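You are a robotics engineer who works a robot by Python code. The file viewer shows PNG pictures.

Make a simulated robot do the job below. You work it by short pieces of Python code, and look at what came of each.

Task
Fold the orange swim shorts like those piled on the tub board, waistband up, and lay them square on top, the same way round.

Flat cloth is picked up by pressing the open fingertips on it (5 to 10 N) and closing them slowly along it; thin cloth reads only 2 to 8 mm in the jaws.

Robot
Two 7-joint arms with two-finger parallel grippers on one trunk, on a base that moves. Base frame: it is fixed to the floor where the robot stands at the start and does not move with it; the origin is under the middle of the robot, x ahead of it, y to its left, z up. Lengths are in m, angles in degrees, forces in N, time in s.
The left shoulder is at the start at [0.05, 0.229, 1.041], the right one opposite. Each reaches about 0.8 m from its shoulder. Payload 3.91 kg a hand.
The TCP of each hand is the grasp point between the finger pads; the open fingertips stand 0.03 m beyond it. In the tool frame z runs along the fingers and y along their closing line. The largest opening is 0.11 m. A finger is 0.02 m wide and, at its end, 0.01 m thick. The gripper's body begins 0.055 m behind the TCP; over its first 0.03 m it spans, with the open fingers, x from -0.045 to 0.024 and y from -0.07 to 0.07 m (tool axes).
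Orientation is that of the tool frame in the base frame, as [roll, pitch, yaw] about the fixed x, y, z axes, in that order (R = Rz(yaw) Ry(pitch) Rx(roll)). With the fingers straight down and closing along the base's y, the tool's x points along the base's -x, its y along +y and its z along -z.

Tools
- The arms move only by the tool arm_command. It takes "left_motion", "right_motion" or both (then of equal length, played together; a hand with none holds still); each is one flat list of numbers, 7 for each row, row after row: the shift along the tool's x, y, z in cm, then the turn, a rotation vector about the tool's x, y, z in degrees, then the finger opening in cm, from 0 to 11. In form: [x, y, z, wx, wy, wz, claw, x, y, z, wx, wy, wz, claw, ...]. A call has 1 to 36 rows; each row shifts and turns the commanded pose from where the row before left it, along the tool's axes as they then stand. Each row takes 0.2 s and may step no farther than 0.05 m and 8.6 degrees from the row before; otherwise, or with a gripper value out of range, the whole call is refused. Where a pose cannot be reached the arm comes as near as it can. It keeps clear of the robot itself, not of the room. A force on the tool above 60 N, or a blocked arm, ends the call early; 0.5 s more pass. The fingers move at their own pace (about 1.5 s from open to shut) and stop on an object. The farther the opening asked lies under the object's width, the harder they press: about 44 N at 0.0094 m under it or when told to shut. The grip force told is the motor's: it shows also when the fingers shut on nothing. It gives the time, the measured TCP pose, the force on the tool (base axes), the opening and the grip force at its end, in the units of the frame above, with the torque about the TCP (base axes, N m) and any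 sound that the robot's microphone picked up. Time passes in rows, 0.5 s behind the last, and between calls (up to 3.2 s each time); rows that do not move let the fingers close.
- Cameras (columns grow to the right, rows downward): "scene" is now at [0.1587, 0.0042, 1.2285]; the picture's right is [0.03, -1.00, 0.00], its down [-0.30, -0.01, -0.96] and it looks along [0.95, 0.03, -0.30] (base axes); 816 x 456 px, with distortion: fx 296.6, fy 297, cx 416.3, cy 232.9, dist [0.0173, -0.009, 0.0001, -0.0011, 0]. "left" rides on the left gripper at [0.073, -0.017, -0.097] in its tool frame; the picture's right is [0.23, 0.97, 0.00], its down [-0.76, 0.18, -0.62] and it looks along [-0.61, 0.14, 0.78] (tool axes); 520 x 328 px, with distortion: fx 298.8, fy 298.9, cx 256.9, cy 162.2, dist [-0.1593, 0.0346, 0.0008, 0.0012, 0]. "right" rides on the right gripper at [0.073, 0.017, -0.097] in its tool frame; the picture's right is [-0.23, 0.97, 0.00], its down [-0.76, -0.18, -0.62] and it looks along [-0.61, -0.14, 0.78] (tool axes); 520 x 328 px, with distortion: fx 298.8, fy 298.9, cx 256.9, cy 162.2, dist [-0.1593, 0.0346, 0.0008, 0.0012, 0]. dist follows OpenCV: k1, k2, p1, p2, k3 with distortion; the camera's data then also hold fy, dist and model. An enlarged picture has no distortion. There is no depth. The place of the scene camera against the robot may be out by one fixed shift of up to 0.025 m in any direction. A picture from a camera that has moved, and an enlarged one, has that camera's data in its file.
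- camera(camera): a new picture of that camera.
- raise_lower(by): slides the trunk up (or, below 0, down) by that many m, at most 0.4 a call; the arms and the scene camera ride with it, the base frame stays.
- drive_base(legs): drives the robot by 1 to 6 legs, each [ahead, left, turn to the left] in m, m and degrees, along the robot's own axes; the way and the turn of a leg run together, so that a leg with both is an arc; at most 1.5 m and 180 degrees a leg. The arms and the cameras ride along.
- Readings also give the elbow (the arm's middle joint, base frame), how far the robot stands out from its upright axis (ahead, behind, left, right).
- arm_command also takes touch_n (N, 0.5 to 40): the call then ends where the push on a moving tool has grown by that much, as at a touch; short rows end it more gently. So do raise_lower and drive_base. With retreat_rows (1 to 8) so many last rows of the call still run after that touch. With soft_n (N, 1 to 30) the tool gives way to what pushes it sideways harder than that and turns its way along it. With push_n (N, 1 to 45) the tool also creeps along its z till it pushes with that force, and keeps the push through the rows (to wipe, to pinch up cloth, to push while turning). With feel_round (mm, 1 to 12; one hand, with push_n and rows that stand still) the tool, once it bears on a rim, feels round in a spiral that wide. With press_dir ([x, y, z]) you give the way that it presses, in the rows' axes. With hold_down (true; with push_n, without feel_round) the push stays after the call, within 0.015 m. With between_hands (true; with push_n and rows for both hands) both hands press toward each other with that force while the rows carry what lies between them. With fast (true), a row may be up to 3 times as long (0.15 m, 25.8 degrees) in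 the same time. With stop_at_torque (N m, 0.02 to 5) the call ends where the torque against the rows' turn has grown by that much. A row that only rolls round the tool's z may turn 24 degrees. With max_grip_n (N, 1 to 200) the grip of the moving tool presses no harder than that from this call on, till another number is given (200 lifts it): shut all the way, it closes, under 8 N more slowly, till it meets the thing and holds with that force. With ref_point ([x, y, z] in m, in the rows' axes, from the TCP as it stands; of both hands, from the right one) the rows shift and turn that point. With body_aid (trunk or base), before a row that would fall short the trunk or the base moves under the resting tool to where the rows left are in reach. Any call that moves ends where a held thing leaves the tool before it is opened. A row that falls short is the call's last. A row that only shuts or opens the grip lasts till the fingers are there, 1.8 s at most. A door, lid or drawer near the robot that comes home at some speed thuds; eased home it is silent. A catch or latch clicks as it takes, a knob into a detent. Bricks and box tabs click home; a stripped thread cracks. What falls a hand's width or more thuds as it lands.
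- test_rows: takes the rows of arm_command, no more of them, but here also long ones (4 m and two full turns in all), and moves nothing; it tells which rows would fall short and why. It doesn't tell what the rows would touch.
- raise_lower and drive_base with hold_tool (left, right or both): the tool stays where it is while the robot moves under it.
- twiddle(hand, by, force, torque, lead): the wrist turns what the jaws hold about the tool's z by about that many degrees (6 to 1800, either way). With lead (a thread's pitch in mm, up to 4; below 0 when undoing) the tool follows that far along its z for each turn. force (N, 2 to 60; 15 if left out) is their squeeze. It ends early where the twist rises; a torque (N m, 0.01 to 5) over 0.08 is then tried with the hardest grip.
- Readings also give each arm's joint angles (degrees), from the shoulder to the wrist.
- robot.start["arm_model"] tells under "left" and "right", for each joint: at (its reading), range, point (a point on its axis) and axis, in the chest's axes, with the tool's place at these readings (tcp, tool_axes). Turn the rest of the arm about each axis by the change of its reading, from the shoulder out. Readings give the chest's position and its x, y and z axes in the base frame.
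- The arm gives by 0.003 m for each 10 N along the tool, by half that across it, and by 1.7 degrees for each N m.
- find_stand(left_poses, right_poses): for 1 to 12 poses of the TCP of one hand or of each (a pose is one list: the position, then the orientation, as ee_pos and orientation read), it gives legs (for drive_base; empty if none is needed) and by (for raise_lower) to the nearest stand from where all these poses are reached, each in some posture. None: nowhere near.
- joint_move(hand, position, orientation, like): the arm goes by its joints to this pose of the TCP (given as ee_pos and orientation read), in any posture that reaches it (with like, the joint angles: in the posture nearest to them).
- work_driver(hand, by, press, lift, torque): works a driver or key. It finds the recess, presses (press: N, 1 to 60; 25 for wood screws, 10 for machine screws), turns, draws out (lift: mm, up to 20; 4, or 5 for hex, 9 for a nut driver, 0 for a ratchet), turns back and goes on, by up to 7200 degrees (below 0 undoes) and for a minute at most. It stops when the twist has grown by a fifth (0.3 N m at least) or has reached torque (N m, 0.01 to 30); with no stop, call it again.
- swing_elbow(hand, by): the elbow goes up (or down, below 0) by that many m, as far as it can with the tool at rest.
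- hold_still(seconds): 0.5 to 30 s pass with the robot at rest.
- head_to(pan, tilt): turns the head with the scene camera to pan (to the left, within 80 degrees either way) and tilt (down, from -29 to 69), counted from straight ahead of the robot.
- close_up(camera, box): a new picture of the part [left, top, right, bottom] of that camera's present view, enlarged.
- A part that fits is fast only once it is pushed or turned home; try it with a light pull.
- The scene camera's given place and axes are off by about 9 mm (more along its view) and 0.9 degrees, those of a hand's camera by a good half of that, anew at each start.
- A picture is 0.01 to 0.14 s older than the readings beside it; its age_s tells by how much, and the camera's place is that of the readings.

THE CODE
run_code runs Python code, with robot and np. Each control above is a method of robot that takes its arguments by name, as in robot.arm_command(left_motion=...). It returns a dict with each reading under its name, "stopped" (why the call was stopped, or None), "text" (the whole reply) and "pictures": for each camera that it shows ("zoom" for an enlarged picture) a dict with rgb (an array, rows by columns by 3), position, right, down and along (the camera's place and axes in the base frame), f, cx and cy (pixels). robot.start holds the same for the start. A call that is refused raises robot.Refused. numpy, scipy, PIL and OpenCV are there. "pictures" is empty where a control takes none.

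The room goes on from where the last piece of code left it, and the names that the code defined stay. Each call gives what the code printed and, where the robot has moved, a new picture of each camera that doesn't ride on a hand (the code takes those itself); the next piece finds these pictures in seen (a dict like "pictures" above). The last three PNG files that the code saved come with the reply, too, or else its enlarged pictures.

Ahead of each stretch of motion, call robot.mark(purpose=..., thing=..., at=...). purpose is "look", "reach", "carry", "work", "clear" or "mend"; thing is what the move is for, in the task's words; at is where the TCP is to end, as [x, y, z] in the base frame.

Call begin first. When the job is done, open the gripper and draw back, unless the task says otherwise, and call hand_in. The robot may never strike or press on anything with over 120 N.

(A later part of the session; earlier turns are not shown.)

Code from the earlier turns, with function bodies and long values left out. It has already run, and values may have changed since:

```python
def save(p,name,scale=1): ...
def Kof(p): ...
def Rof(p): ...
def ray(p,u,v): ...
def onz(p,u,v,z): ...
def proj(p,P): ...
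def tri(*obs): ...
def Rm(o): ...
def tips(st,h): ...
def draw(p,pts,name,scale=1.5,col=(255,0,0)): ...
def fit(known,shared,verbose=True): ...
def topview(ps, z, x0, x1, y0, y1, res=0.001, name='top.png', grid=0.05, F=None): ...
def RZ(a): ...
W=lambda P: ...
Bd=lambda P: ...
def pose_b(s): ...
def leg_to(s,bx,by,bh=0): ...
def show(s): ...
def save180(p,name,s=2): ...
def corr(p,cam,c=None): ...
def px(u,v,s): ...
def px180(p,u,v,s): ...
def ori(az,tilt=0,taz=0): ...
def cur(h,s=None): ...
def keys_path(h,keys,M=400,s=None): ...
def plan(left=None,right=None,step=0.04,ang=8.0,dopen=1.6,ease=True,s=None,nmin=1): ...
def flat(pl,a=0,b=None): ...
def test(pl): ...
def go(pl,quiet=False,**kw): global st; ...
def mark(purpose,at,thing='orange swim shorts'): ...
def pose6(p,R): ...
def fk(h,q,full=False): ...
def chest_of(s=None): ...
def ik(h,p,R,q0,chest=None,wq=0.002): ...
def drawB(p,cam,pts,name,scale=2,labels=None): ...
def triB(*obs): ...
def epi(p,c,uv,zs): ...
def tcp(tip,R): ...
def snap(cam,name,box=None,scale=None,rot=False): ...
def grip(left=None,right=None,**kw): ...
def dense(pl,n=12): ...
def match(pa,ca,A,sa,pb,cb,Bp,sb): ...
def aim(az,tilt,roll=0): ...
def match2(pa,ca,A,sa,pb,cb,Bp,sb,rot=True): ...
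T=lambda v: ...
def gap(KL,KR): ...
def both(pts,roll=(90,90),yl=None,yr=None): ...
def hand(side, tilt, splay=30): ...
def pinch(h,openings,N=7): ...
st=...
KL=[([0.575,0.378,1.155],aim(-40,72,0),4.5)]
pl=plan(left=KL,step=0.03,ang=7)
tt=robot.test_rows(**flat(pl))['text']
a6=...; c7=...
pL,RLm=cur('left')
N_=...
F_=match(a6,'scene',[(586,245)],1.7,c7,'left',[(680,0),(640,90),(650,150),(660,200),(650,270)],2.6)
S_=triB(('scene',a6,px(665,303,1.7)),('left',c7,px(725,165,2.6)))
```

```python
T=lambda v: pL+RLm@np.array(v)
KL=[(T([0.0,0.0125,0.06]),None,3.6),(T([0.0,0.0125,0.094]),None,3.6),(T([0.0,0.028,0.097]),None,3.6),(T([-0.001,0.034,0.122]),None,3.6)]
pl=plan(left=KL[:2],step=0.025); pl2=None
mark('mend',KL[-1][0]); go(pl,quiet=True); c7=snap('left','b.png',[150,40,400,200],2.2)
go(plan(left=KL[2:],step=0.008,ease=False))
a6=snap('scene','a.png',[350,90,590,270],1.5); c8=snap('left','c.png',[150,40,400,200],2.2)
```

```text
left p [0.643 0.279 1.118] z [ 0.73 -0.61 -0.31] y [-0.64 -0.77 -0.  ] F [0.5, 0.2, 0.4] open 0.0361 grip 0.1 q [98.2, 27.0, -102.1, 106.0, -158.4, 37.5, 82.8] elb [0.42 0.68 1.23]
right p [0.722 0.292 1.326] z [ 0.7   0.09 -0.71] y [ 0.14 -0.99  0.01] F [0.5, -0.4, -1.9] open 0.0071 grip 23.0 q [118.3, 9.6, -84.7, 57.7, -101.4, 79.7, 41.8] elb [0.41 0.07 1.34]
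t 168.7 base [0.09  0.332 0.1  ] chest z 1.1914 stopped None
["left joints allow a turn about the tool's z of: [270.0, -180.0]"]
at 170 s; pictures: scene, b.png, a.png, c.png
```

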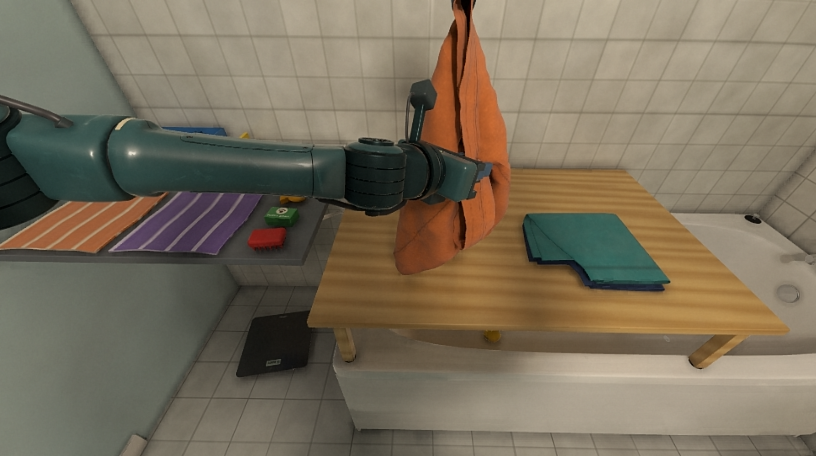

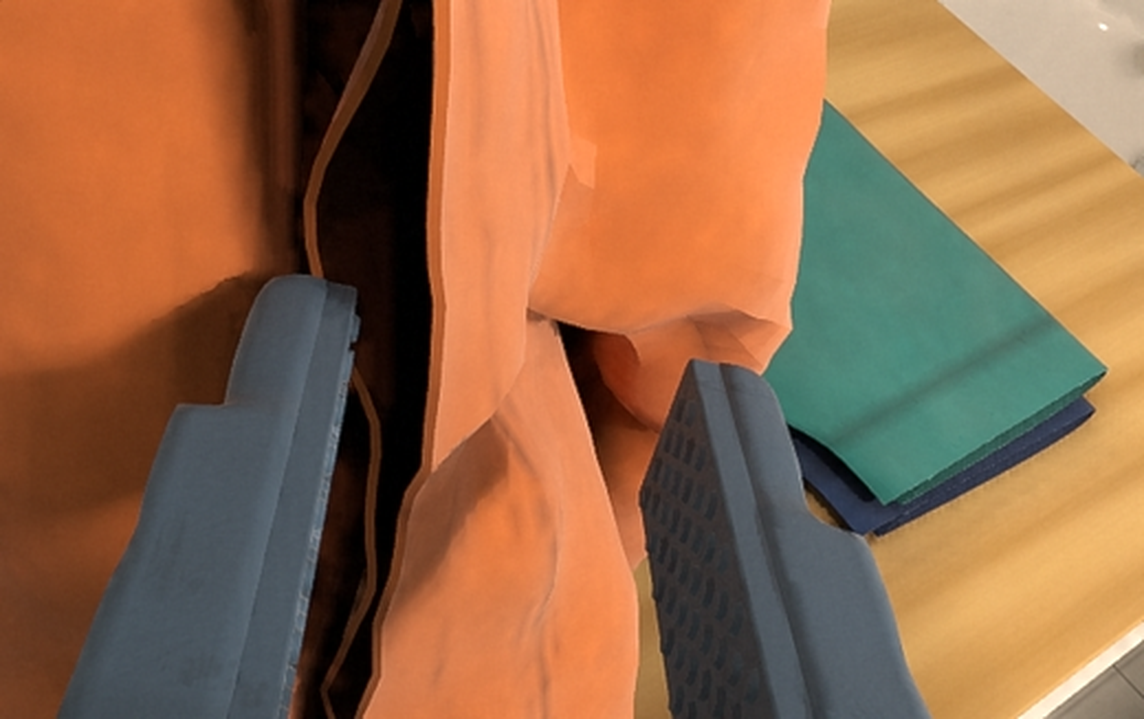

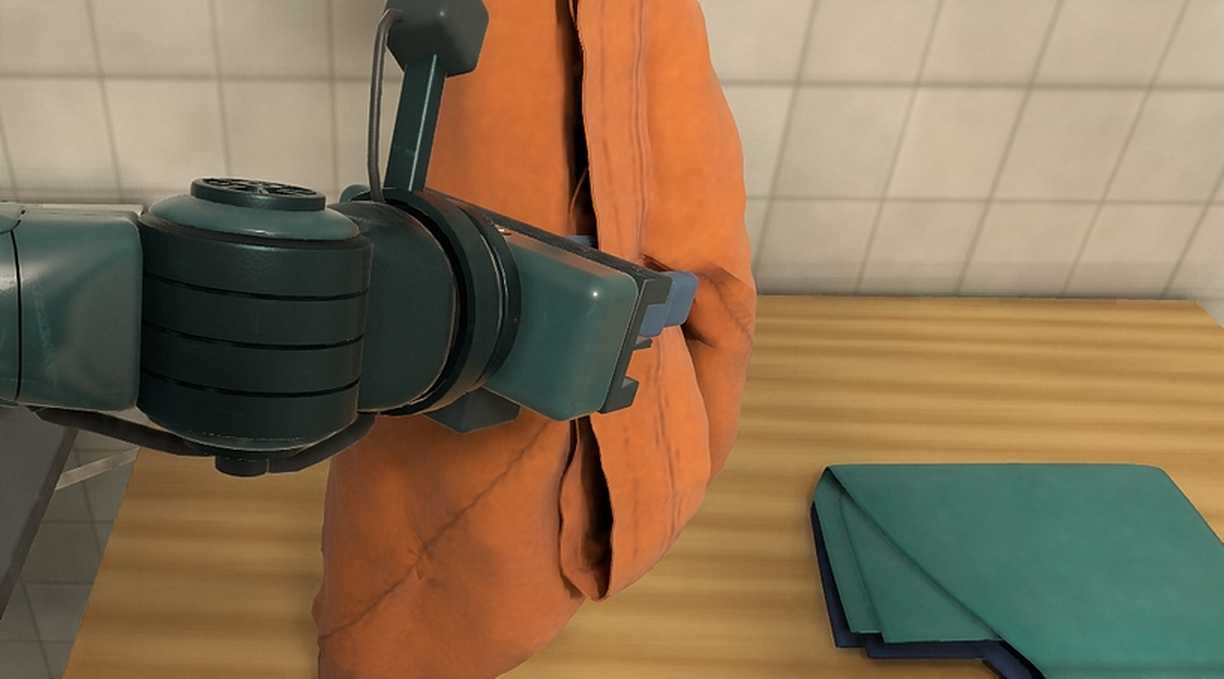

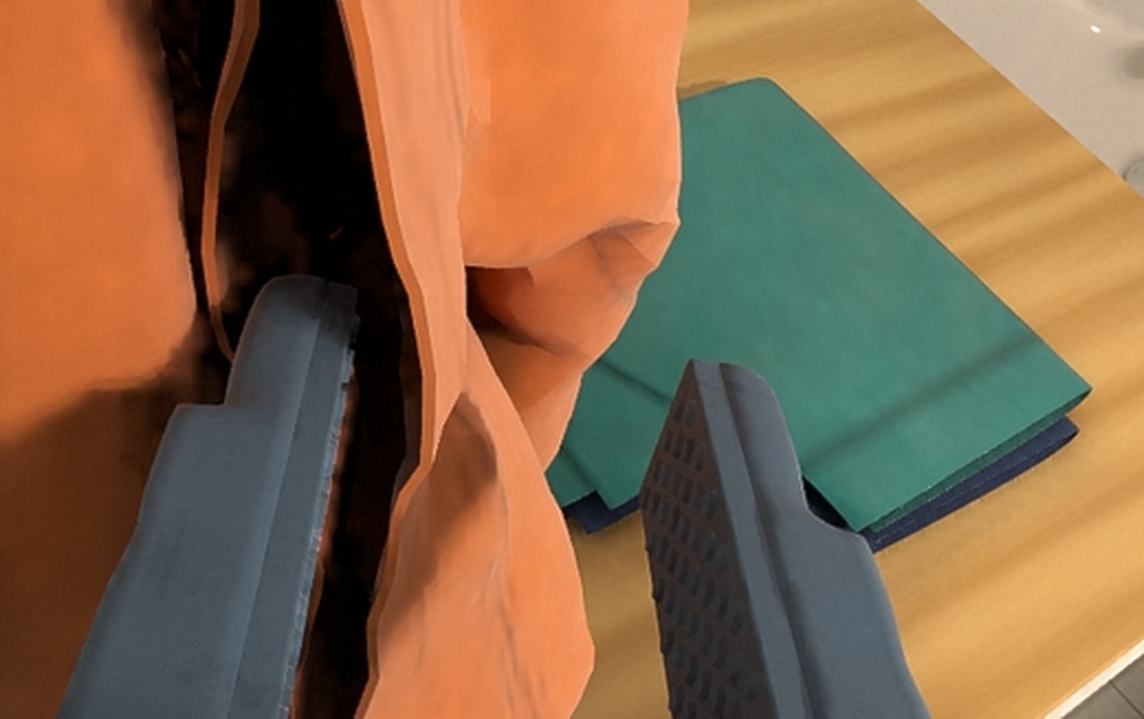

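```python
a7=snap('scene','a.png',[420,110,540,200],1.5); c9=snap('left','c.png',None,2.6)
pL2,RL2=cur('left')
N_=match(a6,'scene',[(588,150),(592,200),(598,235)],1.5,c8,'left',[(340,0),(372,130),(385,220),(415,300),(423,380),(422,460),(398,510)],2.2)
print(np.round((N_-pL2)@RL2,3))
```

```text
(588, 150) [340.   0.] [0.674 0.284 1.161] 0.0009
(592, 200) [382. 198.] [0.67  0.28  1.143] 0.0
(598, 235) [418. 327.] [0.665 0.277 1.13 ] 0.0001
[[ 0.047 -0.023  0.007]
 [ 0.029 -0.018  0.011]
 [ 0.017 -0.012  0.014]]
at 171 s; pictures: a.png, c.png
```

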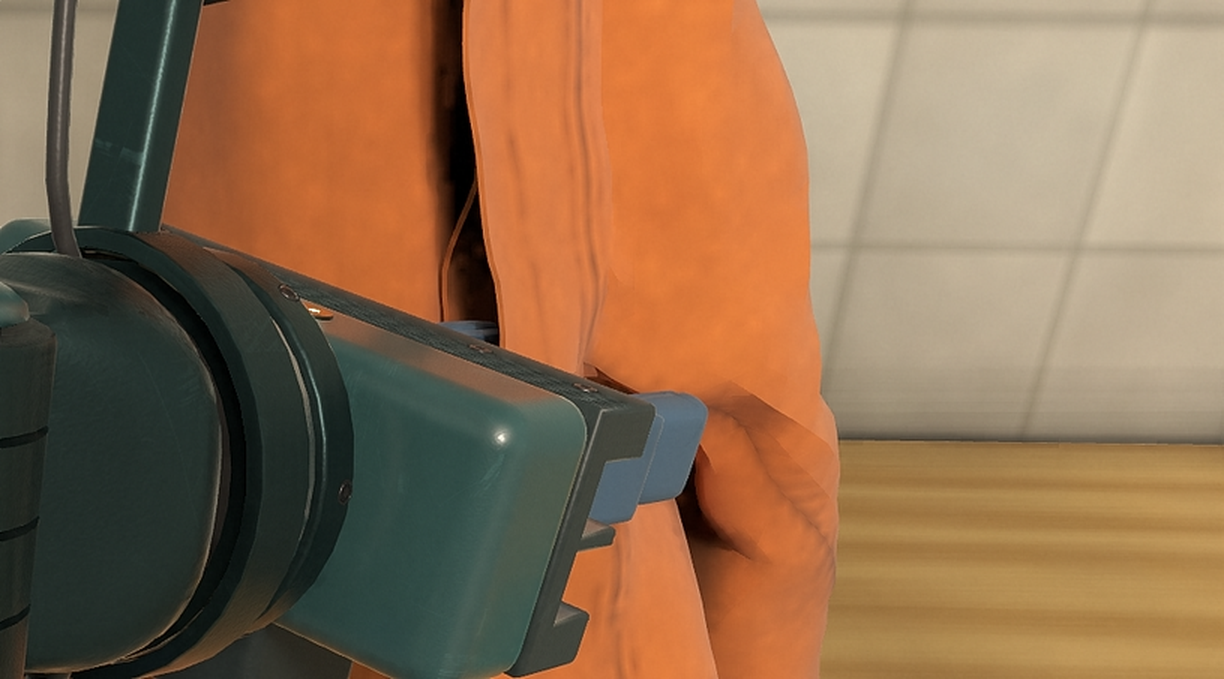

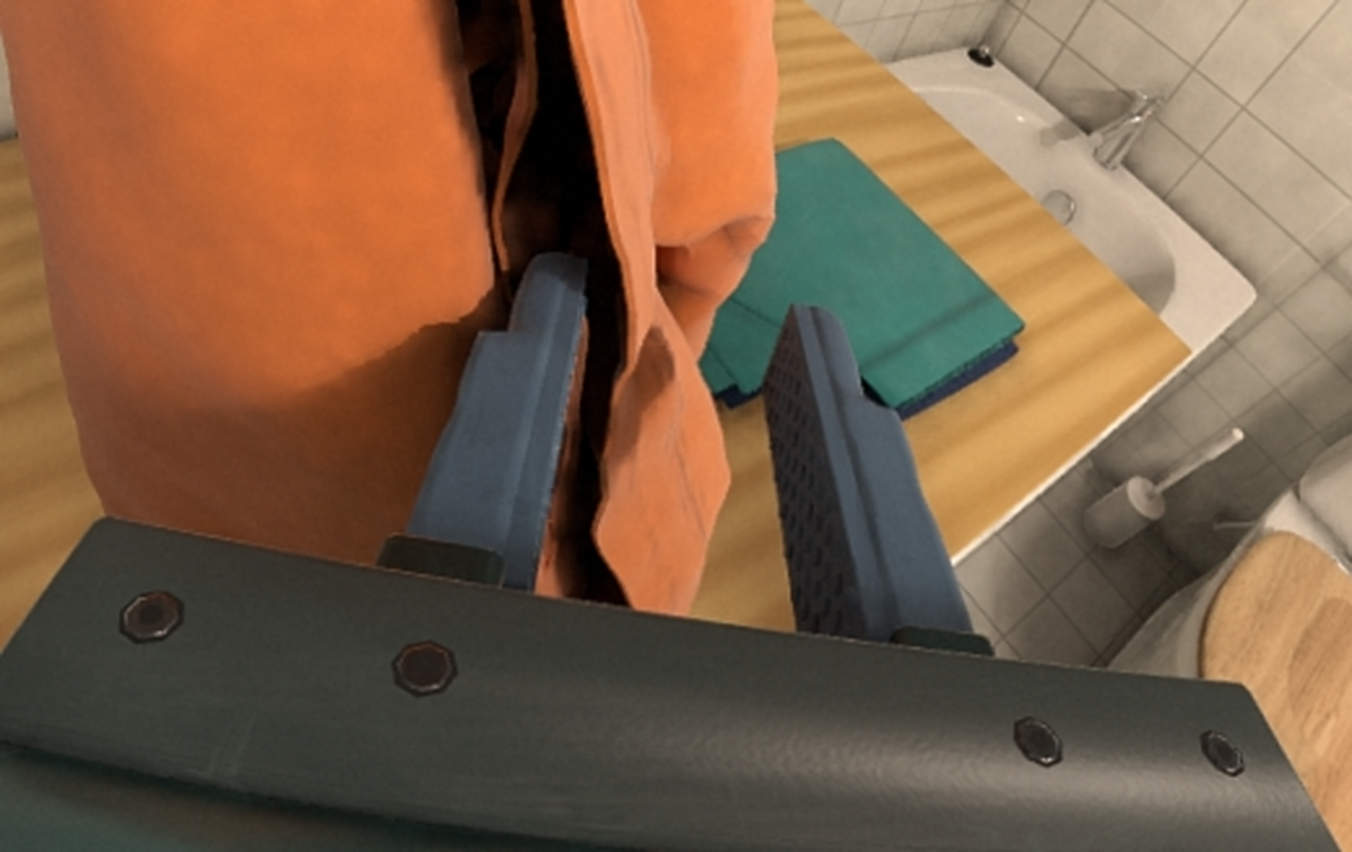

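```python
T=lambda v: pL2+RL2@np.array(v)
go(plan(left=[(T([0.006,0.003,-0.004]),None,1.7),(T([0.006,0.006,0.012]),None,1.7)],step=0.005,dopen=0.7,ease=False),quiet=True)
a7=snap('scene','a.png',[420,110,540,200],1.5); c9=snap('left','c.png',[150,40,400,200],2.2)
```

```text
at 174 s; pictures: scene, a.png, c.png
```

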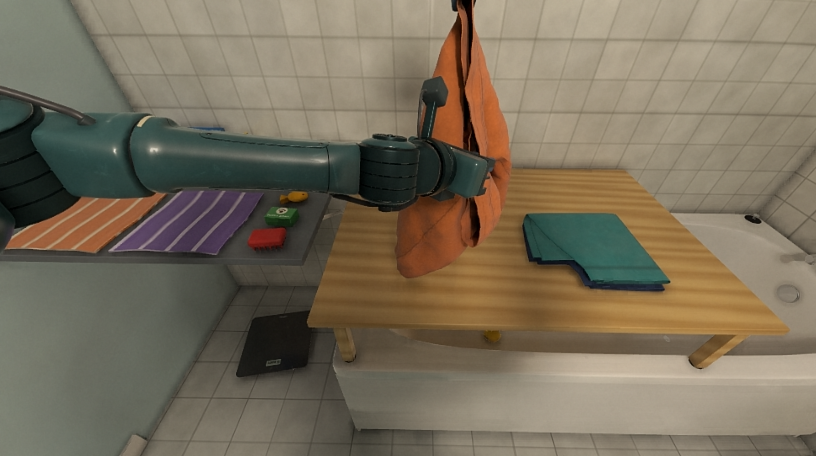

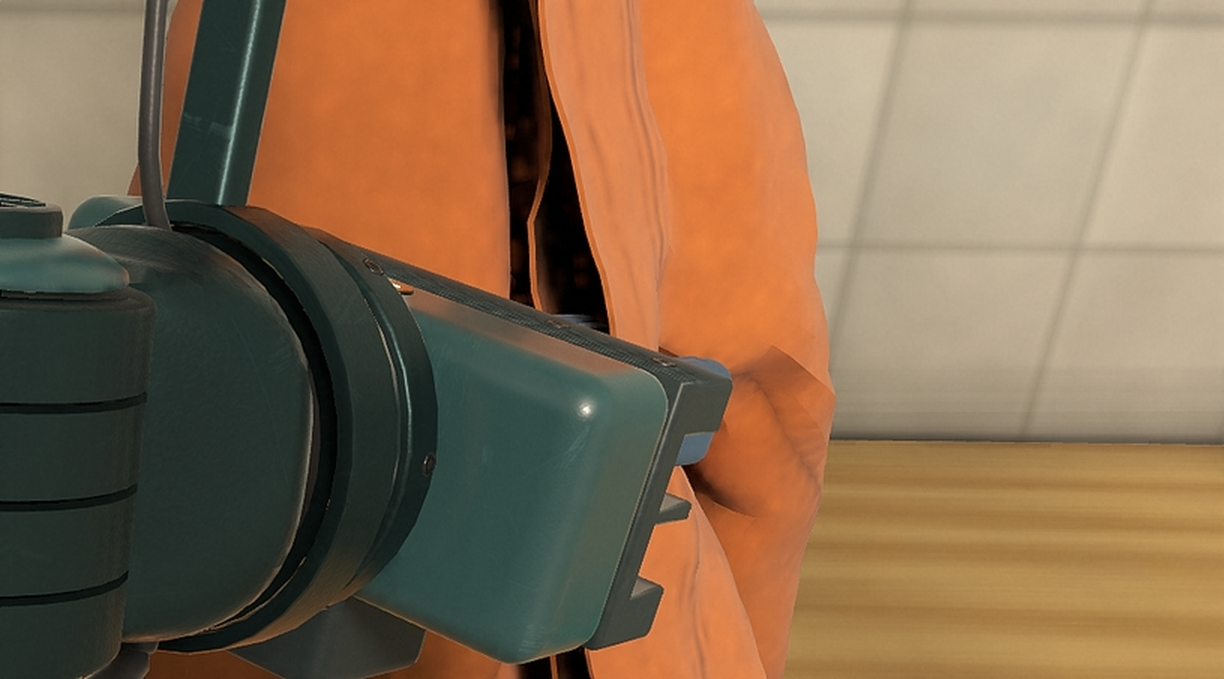

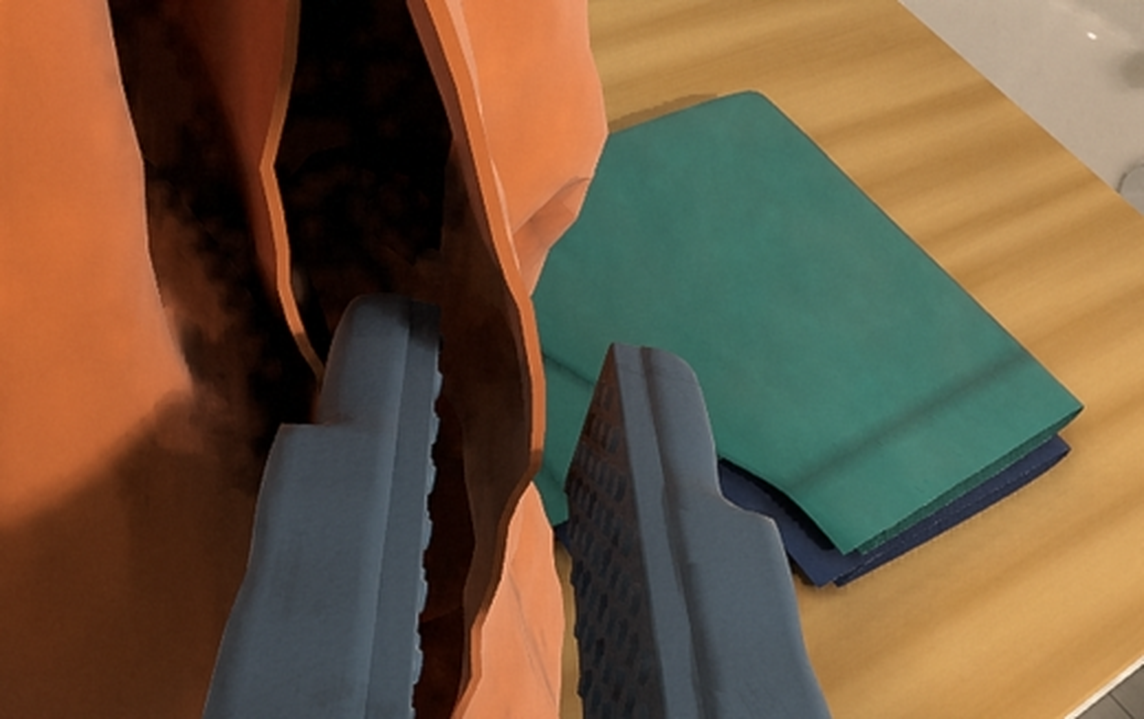

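```python
pL2,RL2=cur('left'); T=lambda v: pL2+RL2@np.array(v)
go(plan(left=[(T([0.022,-0.002,0.0]),None,2.2),(T([0.02,-0.003,0.008]),None,2.2),(T([-0.002,-0.004,0.008]),None,2.2)],step=0.006,dopen=0.7,ease=False),quiet=True)
a7=snap('scene','a.png',[420,110,540,200],1.5); c9=snap('left','c.png',[150,40,400,200],2.2)
```

```text
at 179 s; pictures: scene, a.png, c.png
```

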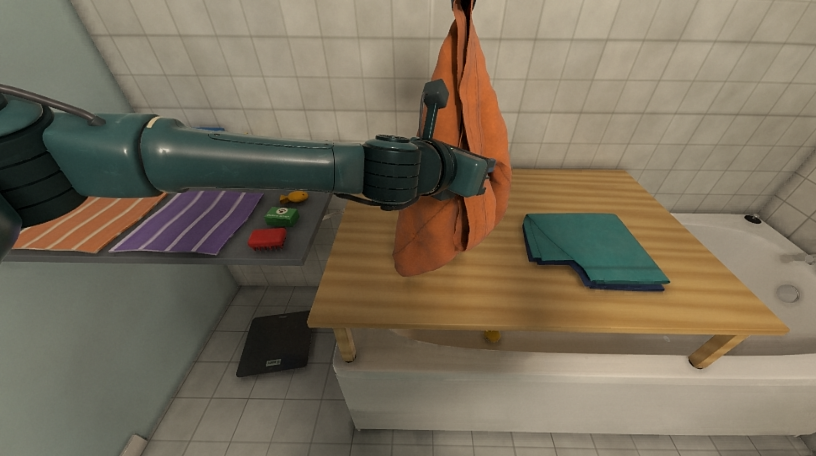

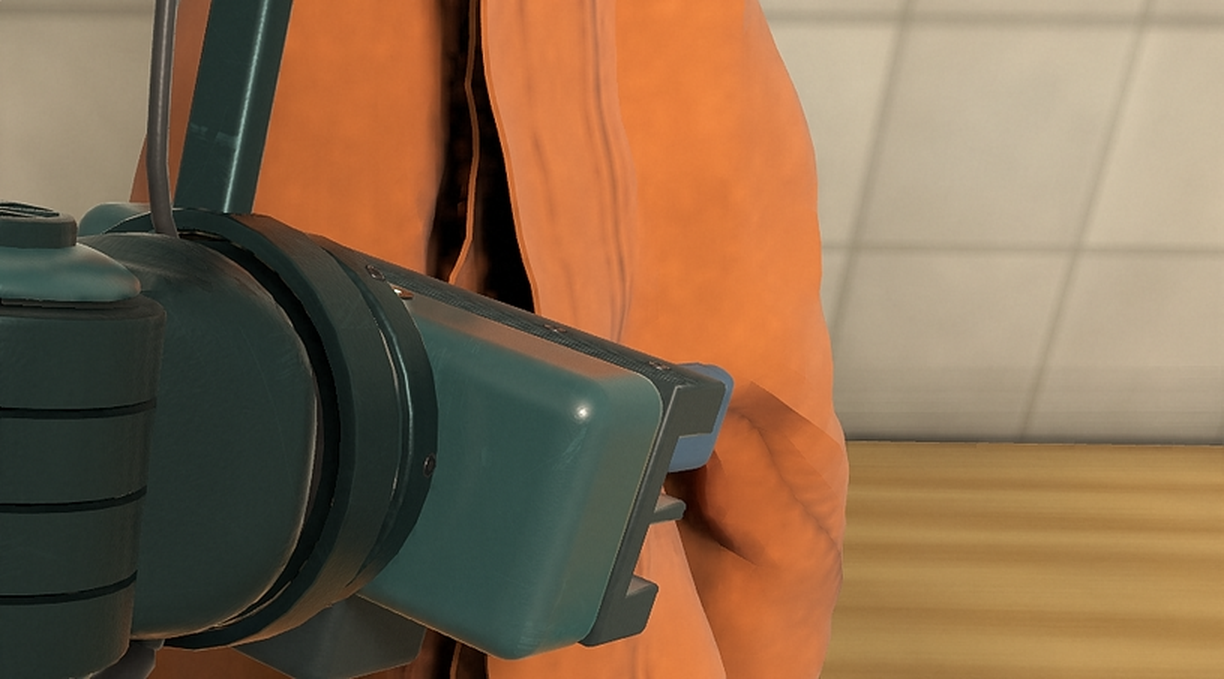

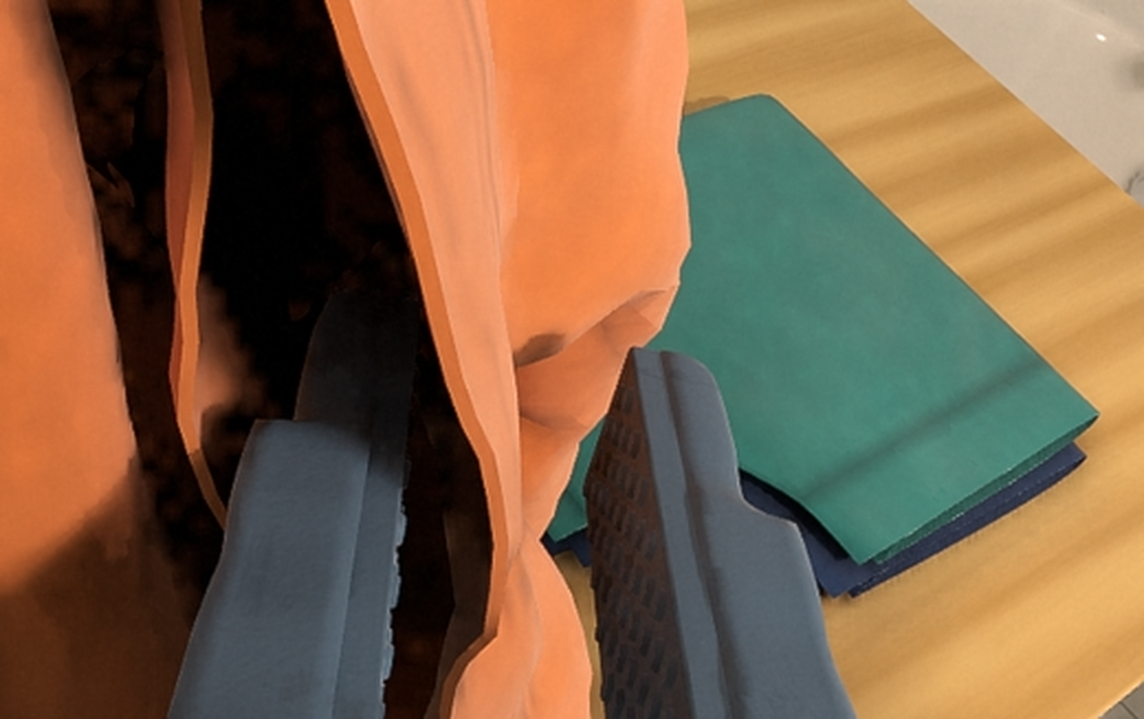

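```python
mark('mend',cur('left')[0]); grip(left=[0])
KL=[([0.665,0.33,1.22],aim(-35,72,-15),None),([0.67,0.36,1.27],aim(-28,72,-35),None),([0.675,0.39,1.37],aim(-15,70,-65),None),([0.68,0.40,1.455],aim(-5,66,-88),None)]
KR=[([0.735,0.235,1.31],aim(20,52,0),None),([0.73,0.22,1.29],aim(25,55,0),3.0),([0.66,0.16,1.31],aim(40,68,0),6),([0.585,0.21,1.29],aim(50,80,0),8)]
pl=plan(left=KL,right=KR,step=0.03,ang=7,dopen=1.2); tt=robot.test_rows(**flat(pl))['text']; print(len(pl['left']),tt)
```

```text
left p [0.657 0.264 1.116] z [ 0.73 -0.61 -0.31] y [-0.64 -0.77  0.  ] F [0.5, 0.6, 0.9] open 0.0021 grip 44.1 q [97.4, 23.7, -102.0, 101.2, -158.2, 36.2, 82.6] elb [0.43 0.66 1.23]
right p [0.722 0.292 1.325] z [ 0.7   0.09 -0.71] y [ 0.14 -0.99  0.01] F [0.2, -0.5, -2.2] open 0.0071 grip 23.5 q [118.2, 9.7, -84.8, 57.8, -101.4, 79.7, 41.9] elb [0.41 0.07 1.34]
t 179.9 base [0.09  0.332 0.1  ] chest z 1.1919 stopped None
["left joints allow a turn about the tool's z of: [270.0, -180.0]"]
18 every row is in reach
at 180 s; pictures: scene
```

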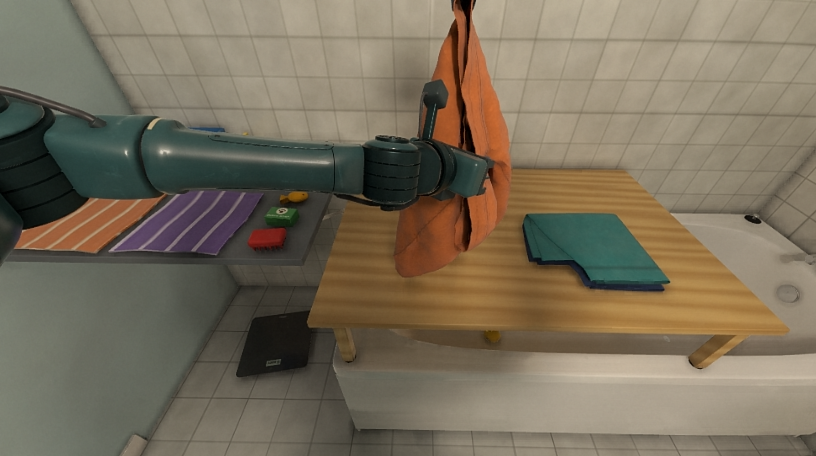

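```python
KL=[([0.655,0.27,1.20],aim(-36,72,-35),None),([0.655,0.285,1.21],aim(-32,72,-55),None),([0.665,0.35,1.30],aim(-20,70,-78),None),([0.68,0.40,1.455],aim(-5,66,-88),None)]
KR=[([0.745,0.285,1.315],aim(12,48,0),None),([0.745,0.275,1.325],aim(15,50,0),3.0),([0.69,0.13,1.37],aim(35,62,0),6),([0.585,0.20,1.29],aim(50,80,0),8)]
pl=plan(left=KL,right=KR,step=0.033,ang=7,dopen=1.0); tt=robot.test_rows(**flat(pl))['text']; print(len(pl['left']),tt)
if 'every row' in tt:
    mark('mend',KL[-1][0]); go(pl)
```

```text
21 every row is in reach
left p [0.679 0.4   1.455] z [ 0.91 -0.08 -0.4 ] y [ 0.4  -0.07  0.91] F [0.8, 0.6, -1.4] open 0.0021 grip 44.0 q [117.6, 15.9, -63.9, 71.4, -126.0, 86.2, 132.9] elb [0.4  0.62 1.34]
right p [0.585 0.2   1.291] z [ 0.64  0.75 -0.18] y [ 0.76 -0.65  0.  ] F [0.0, -1.5, 0.6] open 0.079 grip 0.1 q [92.3, 61.8, -66.4, 117.0, -91.4, 33.3, 13.8] elb [ 0.3  -0.17  1.21]
t 185.1 base [0.09  0.332 0.1  ] chest z 1.1921 stopped None
["left joints allow a turn about the tool's z of: [310.0, -60.0]", "right joints allow a turn about the tool's z of: [160.0, -180.0]"]
at 185 s; pictures: scene
```

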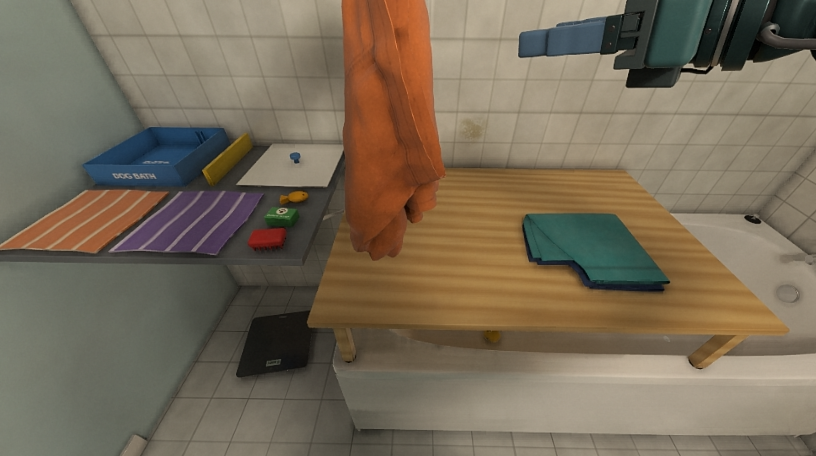

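```python
mark('look',cur('right')[0],'waistband of the orange swim shorts')
st=robot.head_to(pan=0,tilt=22)
a7=snap('scene','a.png',[240,0,560,290],1.7); c9=snap('right','c.png',None,2.4); c10=snap('left','b.png',None,2.0)
```

```text
at 189 s; pictures: scene, a.png, c.png, b.png
```

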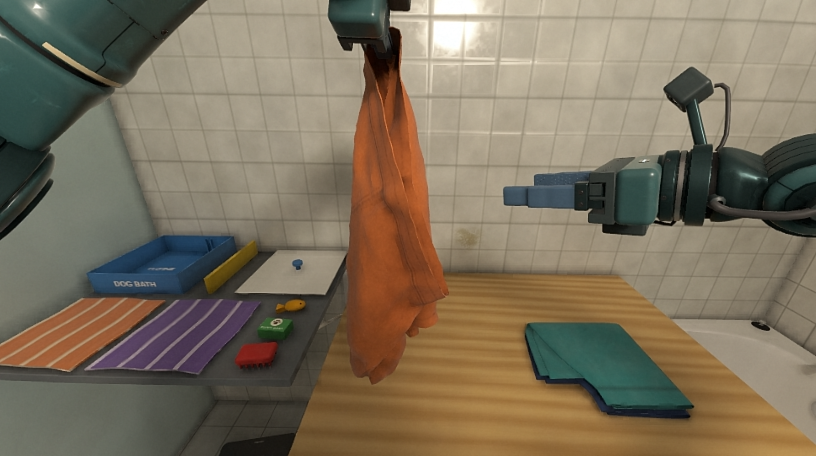

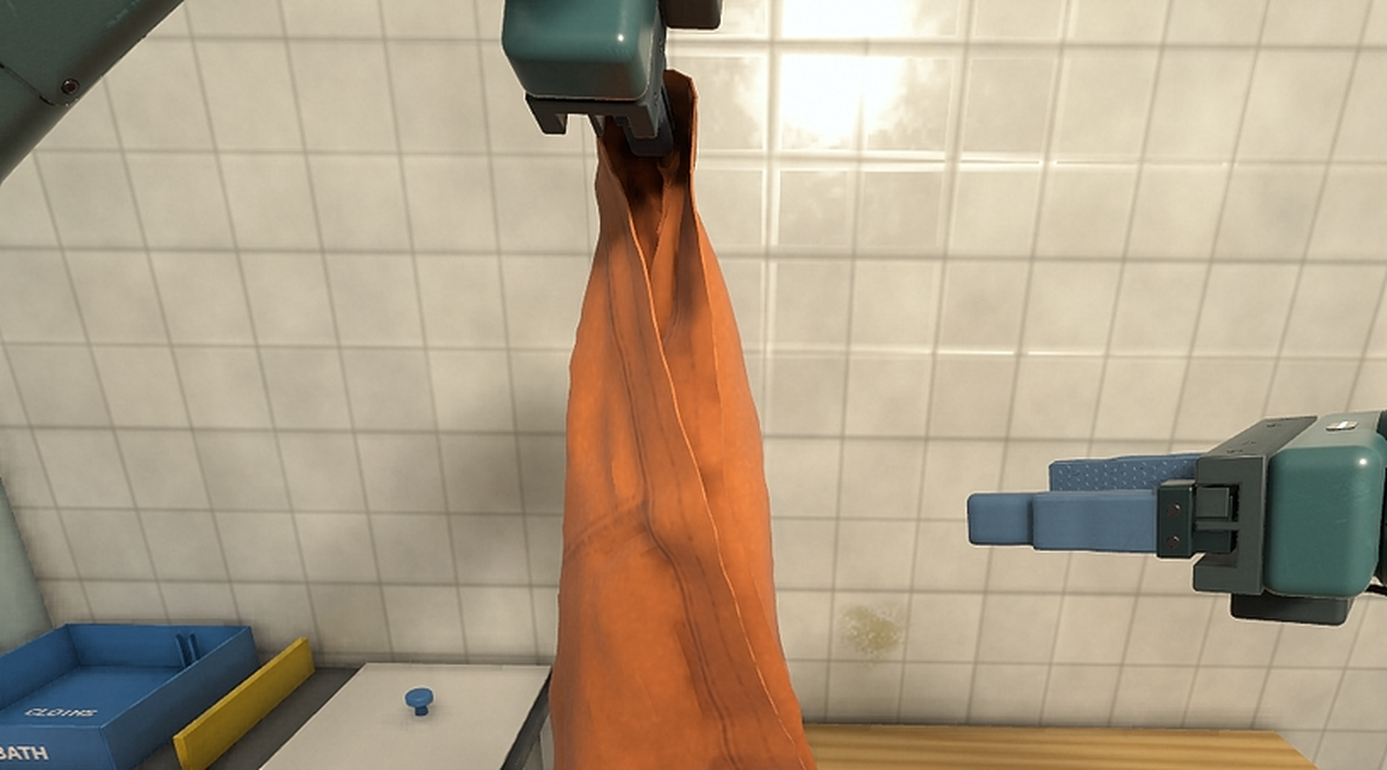

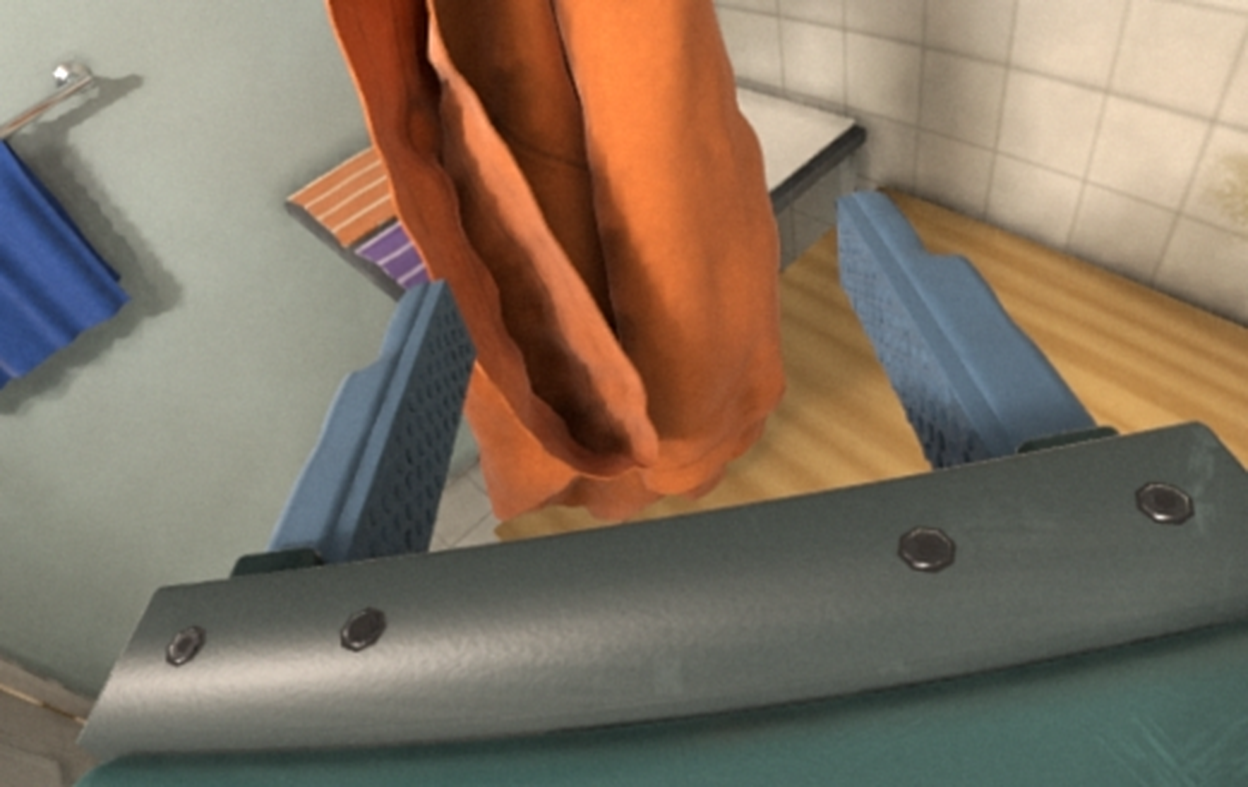

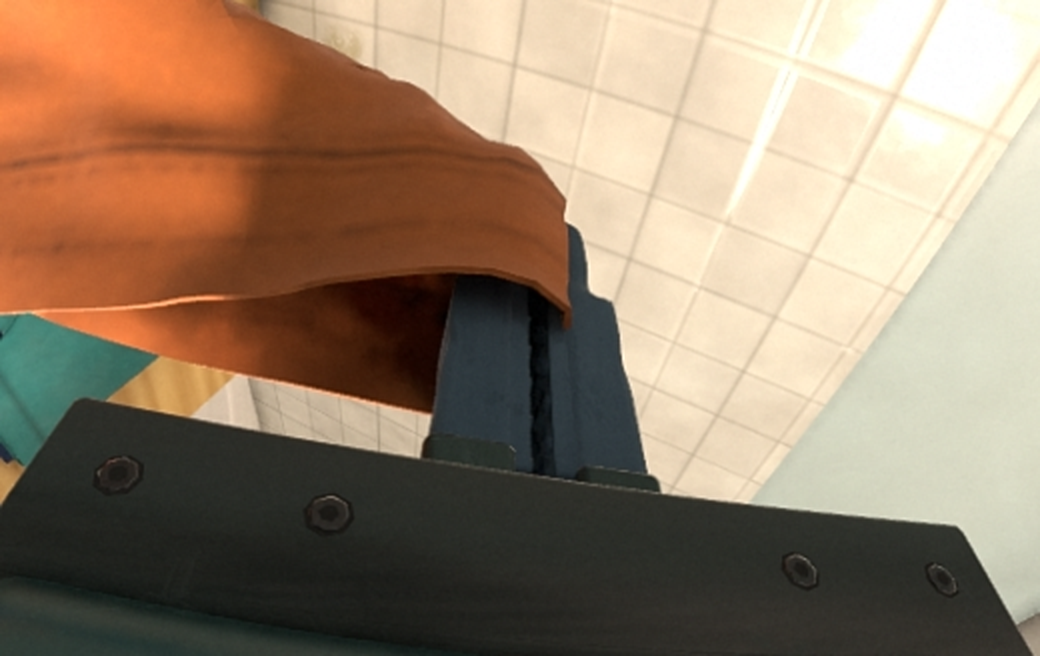

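```python
a8=snap('scene','a.png',[330,130,480,320],1.7); c11=snap('right','b.png',[110,0,330,210],2.6)
```

```text
at 190 s; pictures: a.png, b.png
```

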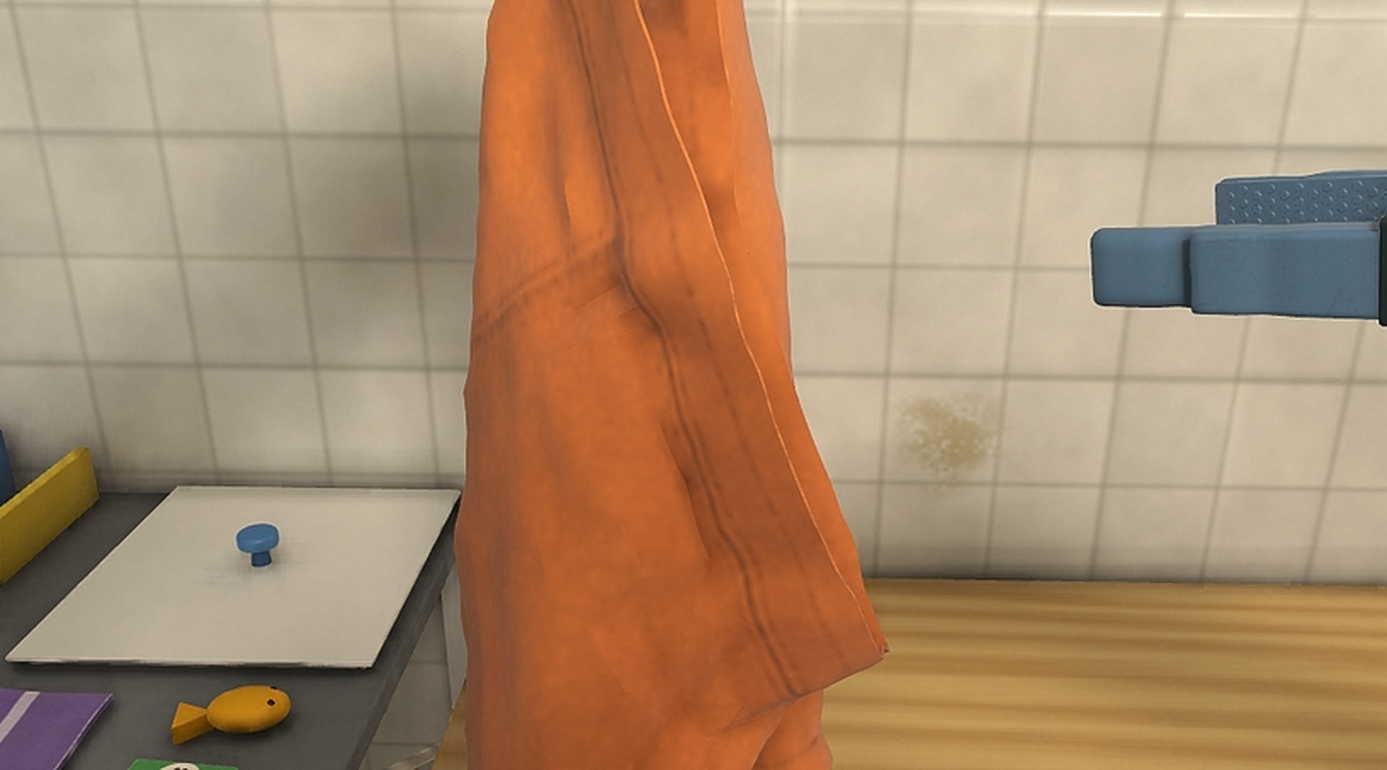

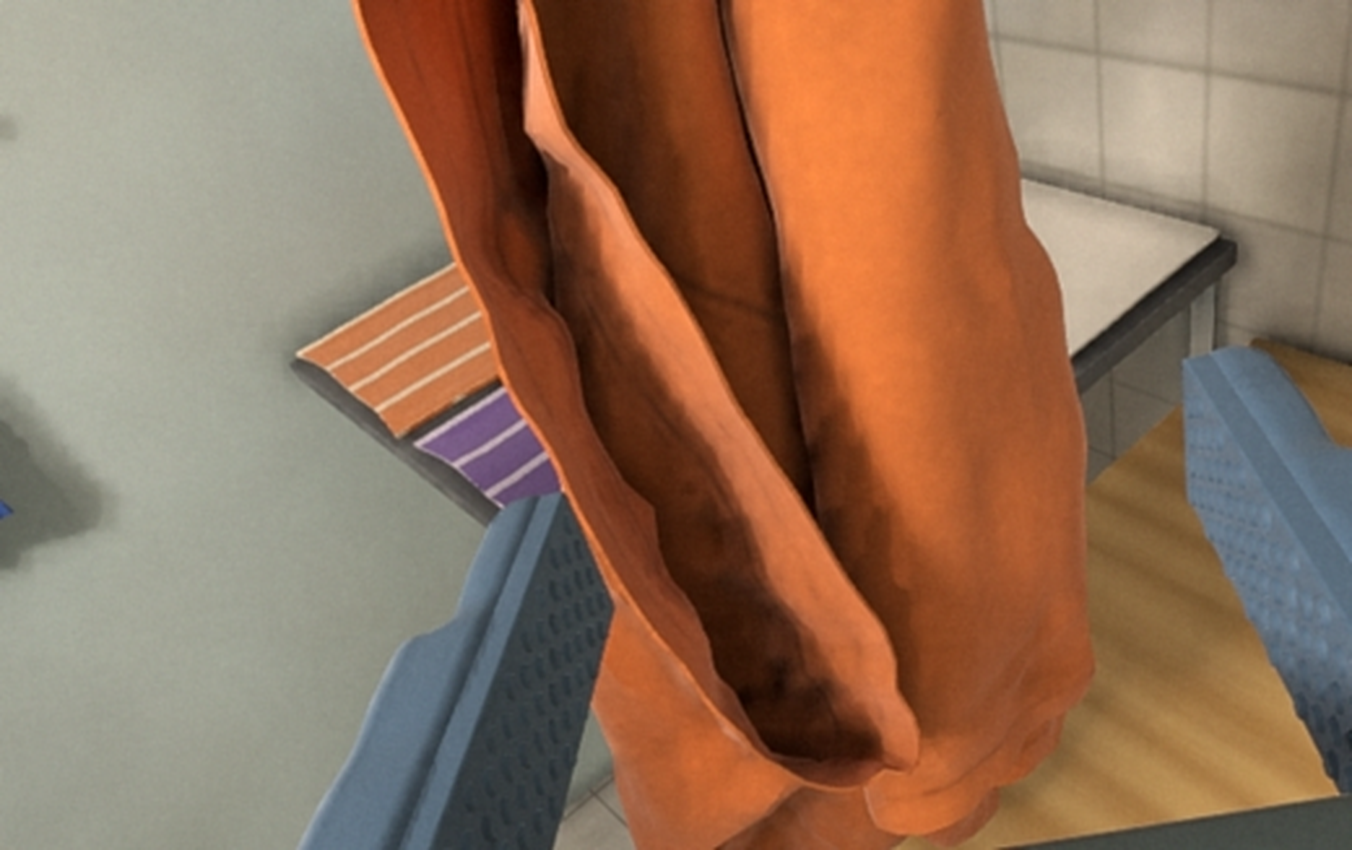

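```python
E1=match(a8,'scene',[(668,105),(692,175),(712,230),(735,300),(762,385),(790,460),(820,535),(858,608),(882,655)],1.7,c11,'right',[(355,0),(400,120),(440,220),(490,330),(505,385),(555,465),(590,545),(620,600),(700,690),(770,760),(830,787),(880,775)],2.6)
E2=match(a8,'scene',[(728,80),(735,170),(745,250),(770,330),(800,400),(830,480),(858,560),(885,645)],1.7,c11,'right',[(525,0),(545,80),(570,135),(610,180),(640,240),(680,295),(740,410),(800,500),(850,580),(890,640),(915,730),(915,765)],2.6)
Lg=match(a8,'scene',[(770,130),(785,260),(792,360)],1.7,c11,'right',[(790,0),(850,250),(870,450)],2.6)
pL,RLm=cur('left')
for E in (E1,E2):
    top=pL+0.0*RLm[:,2]
    s=np.concatenate([[0],np.cumsum(np.linalg.norm(np.diff(np.vstack([top,E]),axis=0),axis=1))]); print(np.round(s,3))
print('c1 stitch',triB(('scene',a8,px(618,250,1.7)),('right',c11,px(500,240,2.6))))
```

```text
(668, 105) [366.  30.] [0.619 0.373 1.32 ] 0.0001
(692, 175) [413. 153.] [0.614 0.366 1.299] 0.0002
(712, 230) [448. 238.] [0.61  0.36  1.284] 0.0002
(735, 300) [495. 348.] [0.606 0.352 1.263] 0.0002
(762, 385) [555. 465.] [0.603 0.344 1.236] 0.0002
(790, 460) [600. 563.] [0.599 0.335 1.213] 0.0001
(820, 535) [667. 652.] [0.6   0.324 1.185] 0.0004
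(858, 608) [752. 742.] [0.605 0.31  1.154] 0.0001
(882, 655) [830. 787.] [0.617 0.3   1.129] 0.0004
(728, 80) [525.   0.] [0.644 0.355 1.32 ] 0.0035
(735, 170) [562. 117.] [0.642 0.353 1.296] 0.0
(745, 250) [638. 235.] [0.646 0.35  1.268] 0.0001
(770, 330) [710. 352.] [0.649 0.341 1.239] 0.0003
(800, 400) [765. 448.] [0.649 0.33  1.214] 0.0005
(830, 480) [838. 560.] [0.652 0.318 1.18 ] 0.0005
(858, 560) [894. 655.] [0.653 0.306 1.147] 0.0002
(885, 645) [915. 762.] [0.643 0.295 1.116] 0.0001
(770, 130) [790.   0.] [0.696 0.341 1.299] 0.0012
(785, 260) [840. 208.] [0.692 0.336 1.253] 0.0006
(792, 360) [862. 367.] [0.685 0.332 1.215] 0.0002
[0.    0.15  0.172 0.189 0.212 0.24  0.266 0.295 0.329 0.359]
[0.    0.146 0.17  0.199 0.229 0.257 0.293 0.328 0.363]
c1 stitch (array([0.631, 0.39 , 1.268]), array([0.0032, 0.0032]))
at 190 s; pictures: none, as the robot has not moved
```

```python
Rg=aim(53,71,0); mid=np.array([0.627,0.356,1.284]); g=mid+0.007*Rg[:,2]
KR=[(g-0.075*Rg[:,2],Rg,5.8),(g,Rg,5.8)]
pl=plan(right=KR,step=0.022,ang=6); tt=robot.test_rows(**flat(pl))['text']; print(len(pl['right']),tt)
if 'every row' in tt:
    mark('reach',g); go(pl)
    a8=snap('scene','a.png',[300,100,560,290],1.5); c11=snap('right','b.png',None,2.4)
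```

```text
10 every row is in reach
left p [0.679 0.4   1.454] z [ 0.91 -0.08 -0.4 ] y [ 0.4  -0.07  0.91] F [0.4, 0.4, -1.4] open 0.0021 grip 43.7 q [117.6, 15.8, -63.9, 71.3, -125.9, 86.2, 132.9] elb [0.4  0.62 1.34]
right p [0.631 0.361 1.281] z [ 0.57  0.76 -0.33] y [ 0.8 -0.6  0. ] F [-0.1, -1.4, -0.1] open 0.0578 grip 0.1 q [98.8, 30.4, -73.4, 98.2, -104.3, 42.3, 25.3] elb [ 0.41 -0.04  1.24]
t 192.9 base [0.09  0.332 0.1  ] chest z 1.1917 stopped None
["right joints allow a turn about the tool's z of: [180.0, -200.0]"]
at 193 s; pictures: scene, a.png, b.png
```

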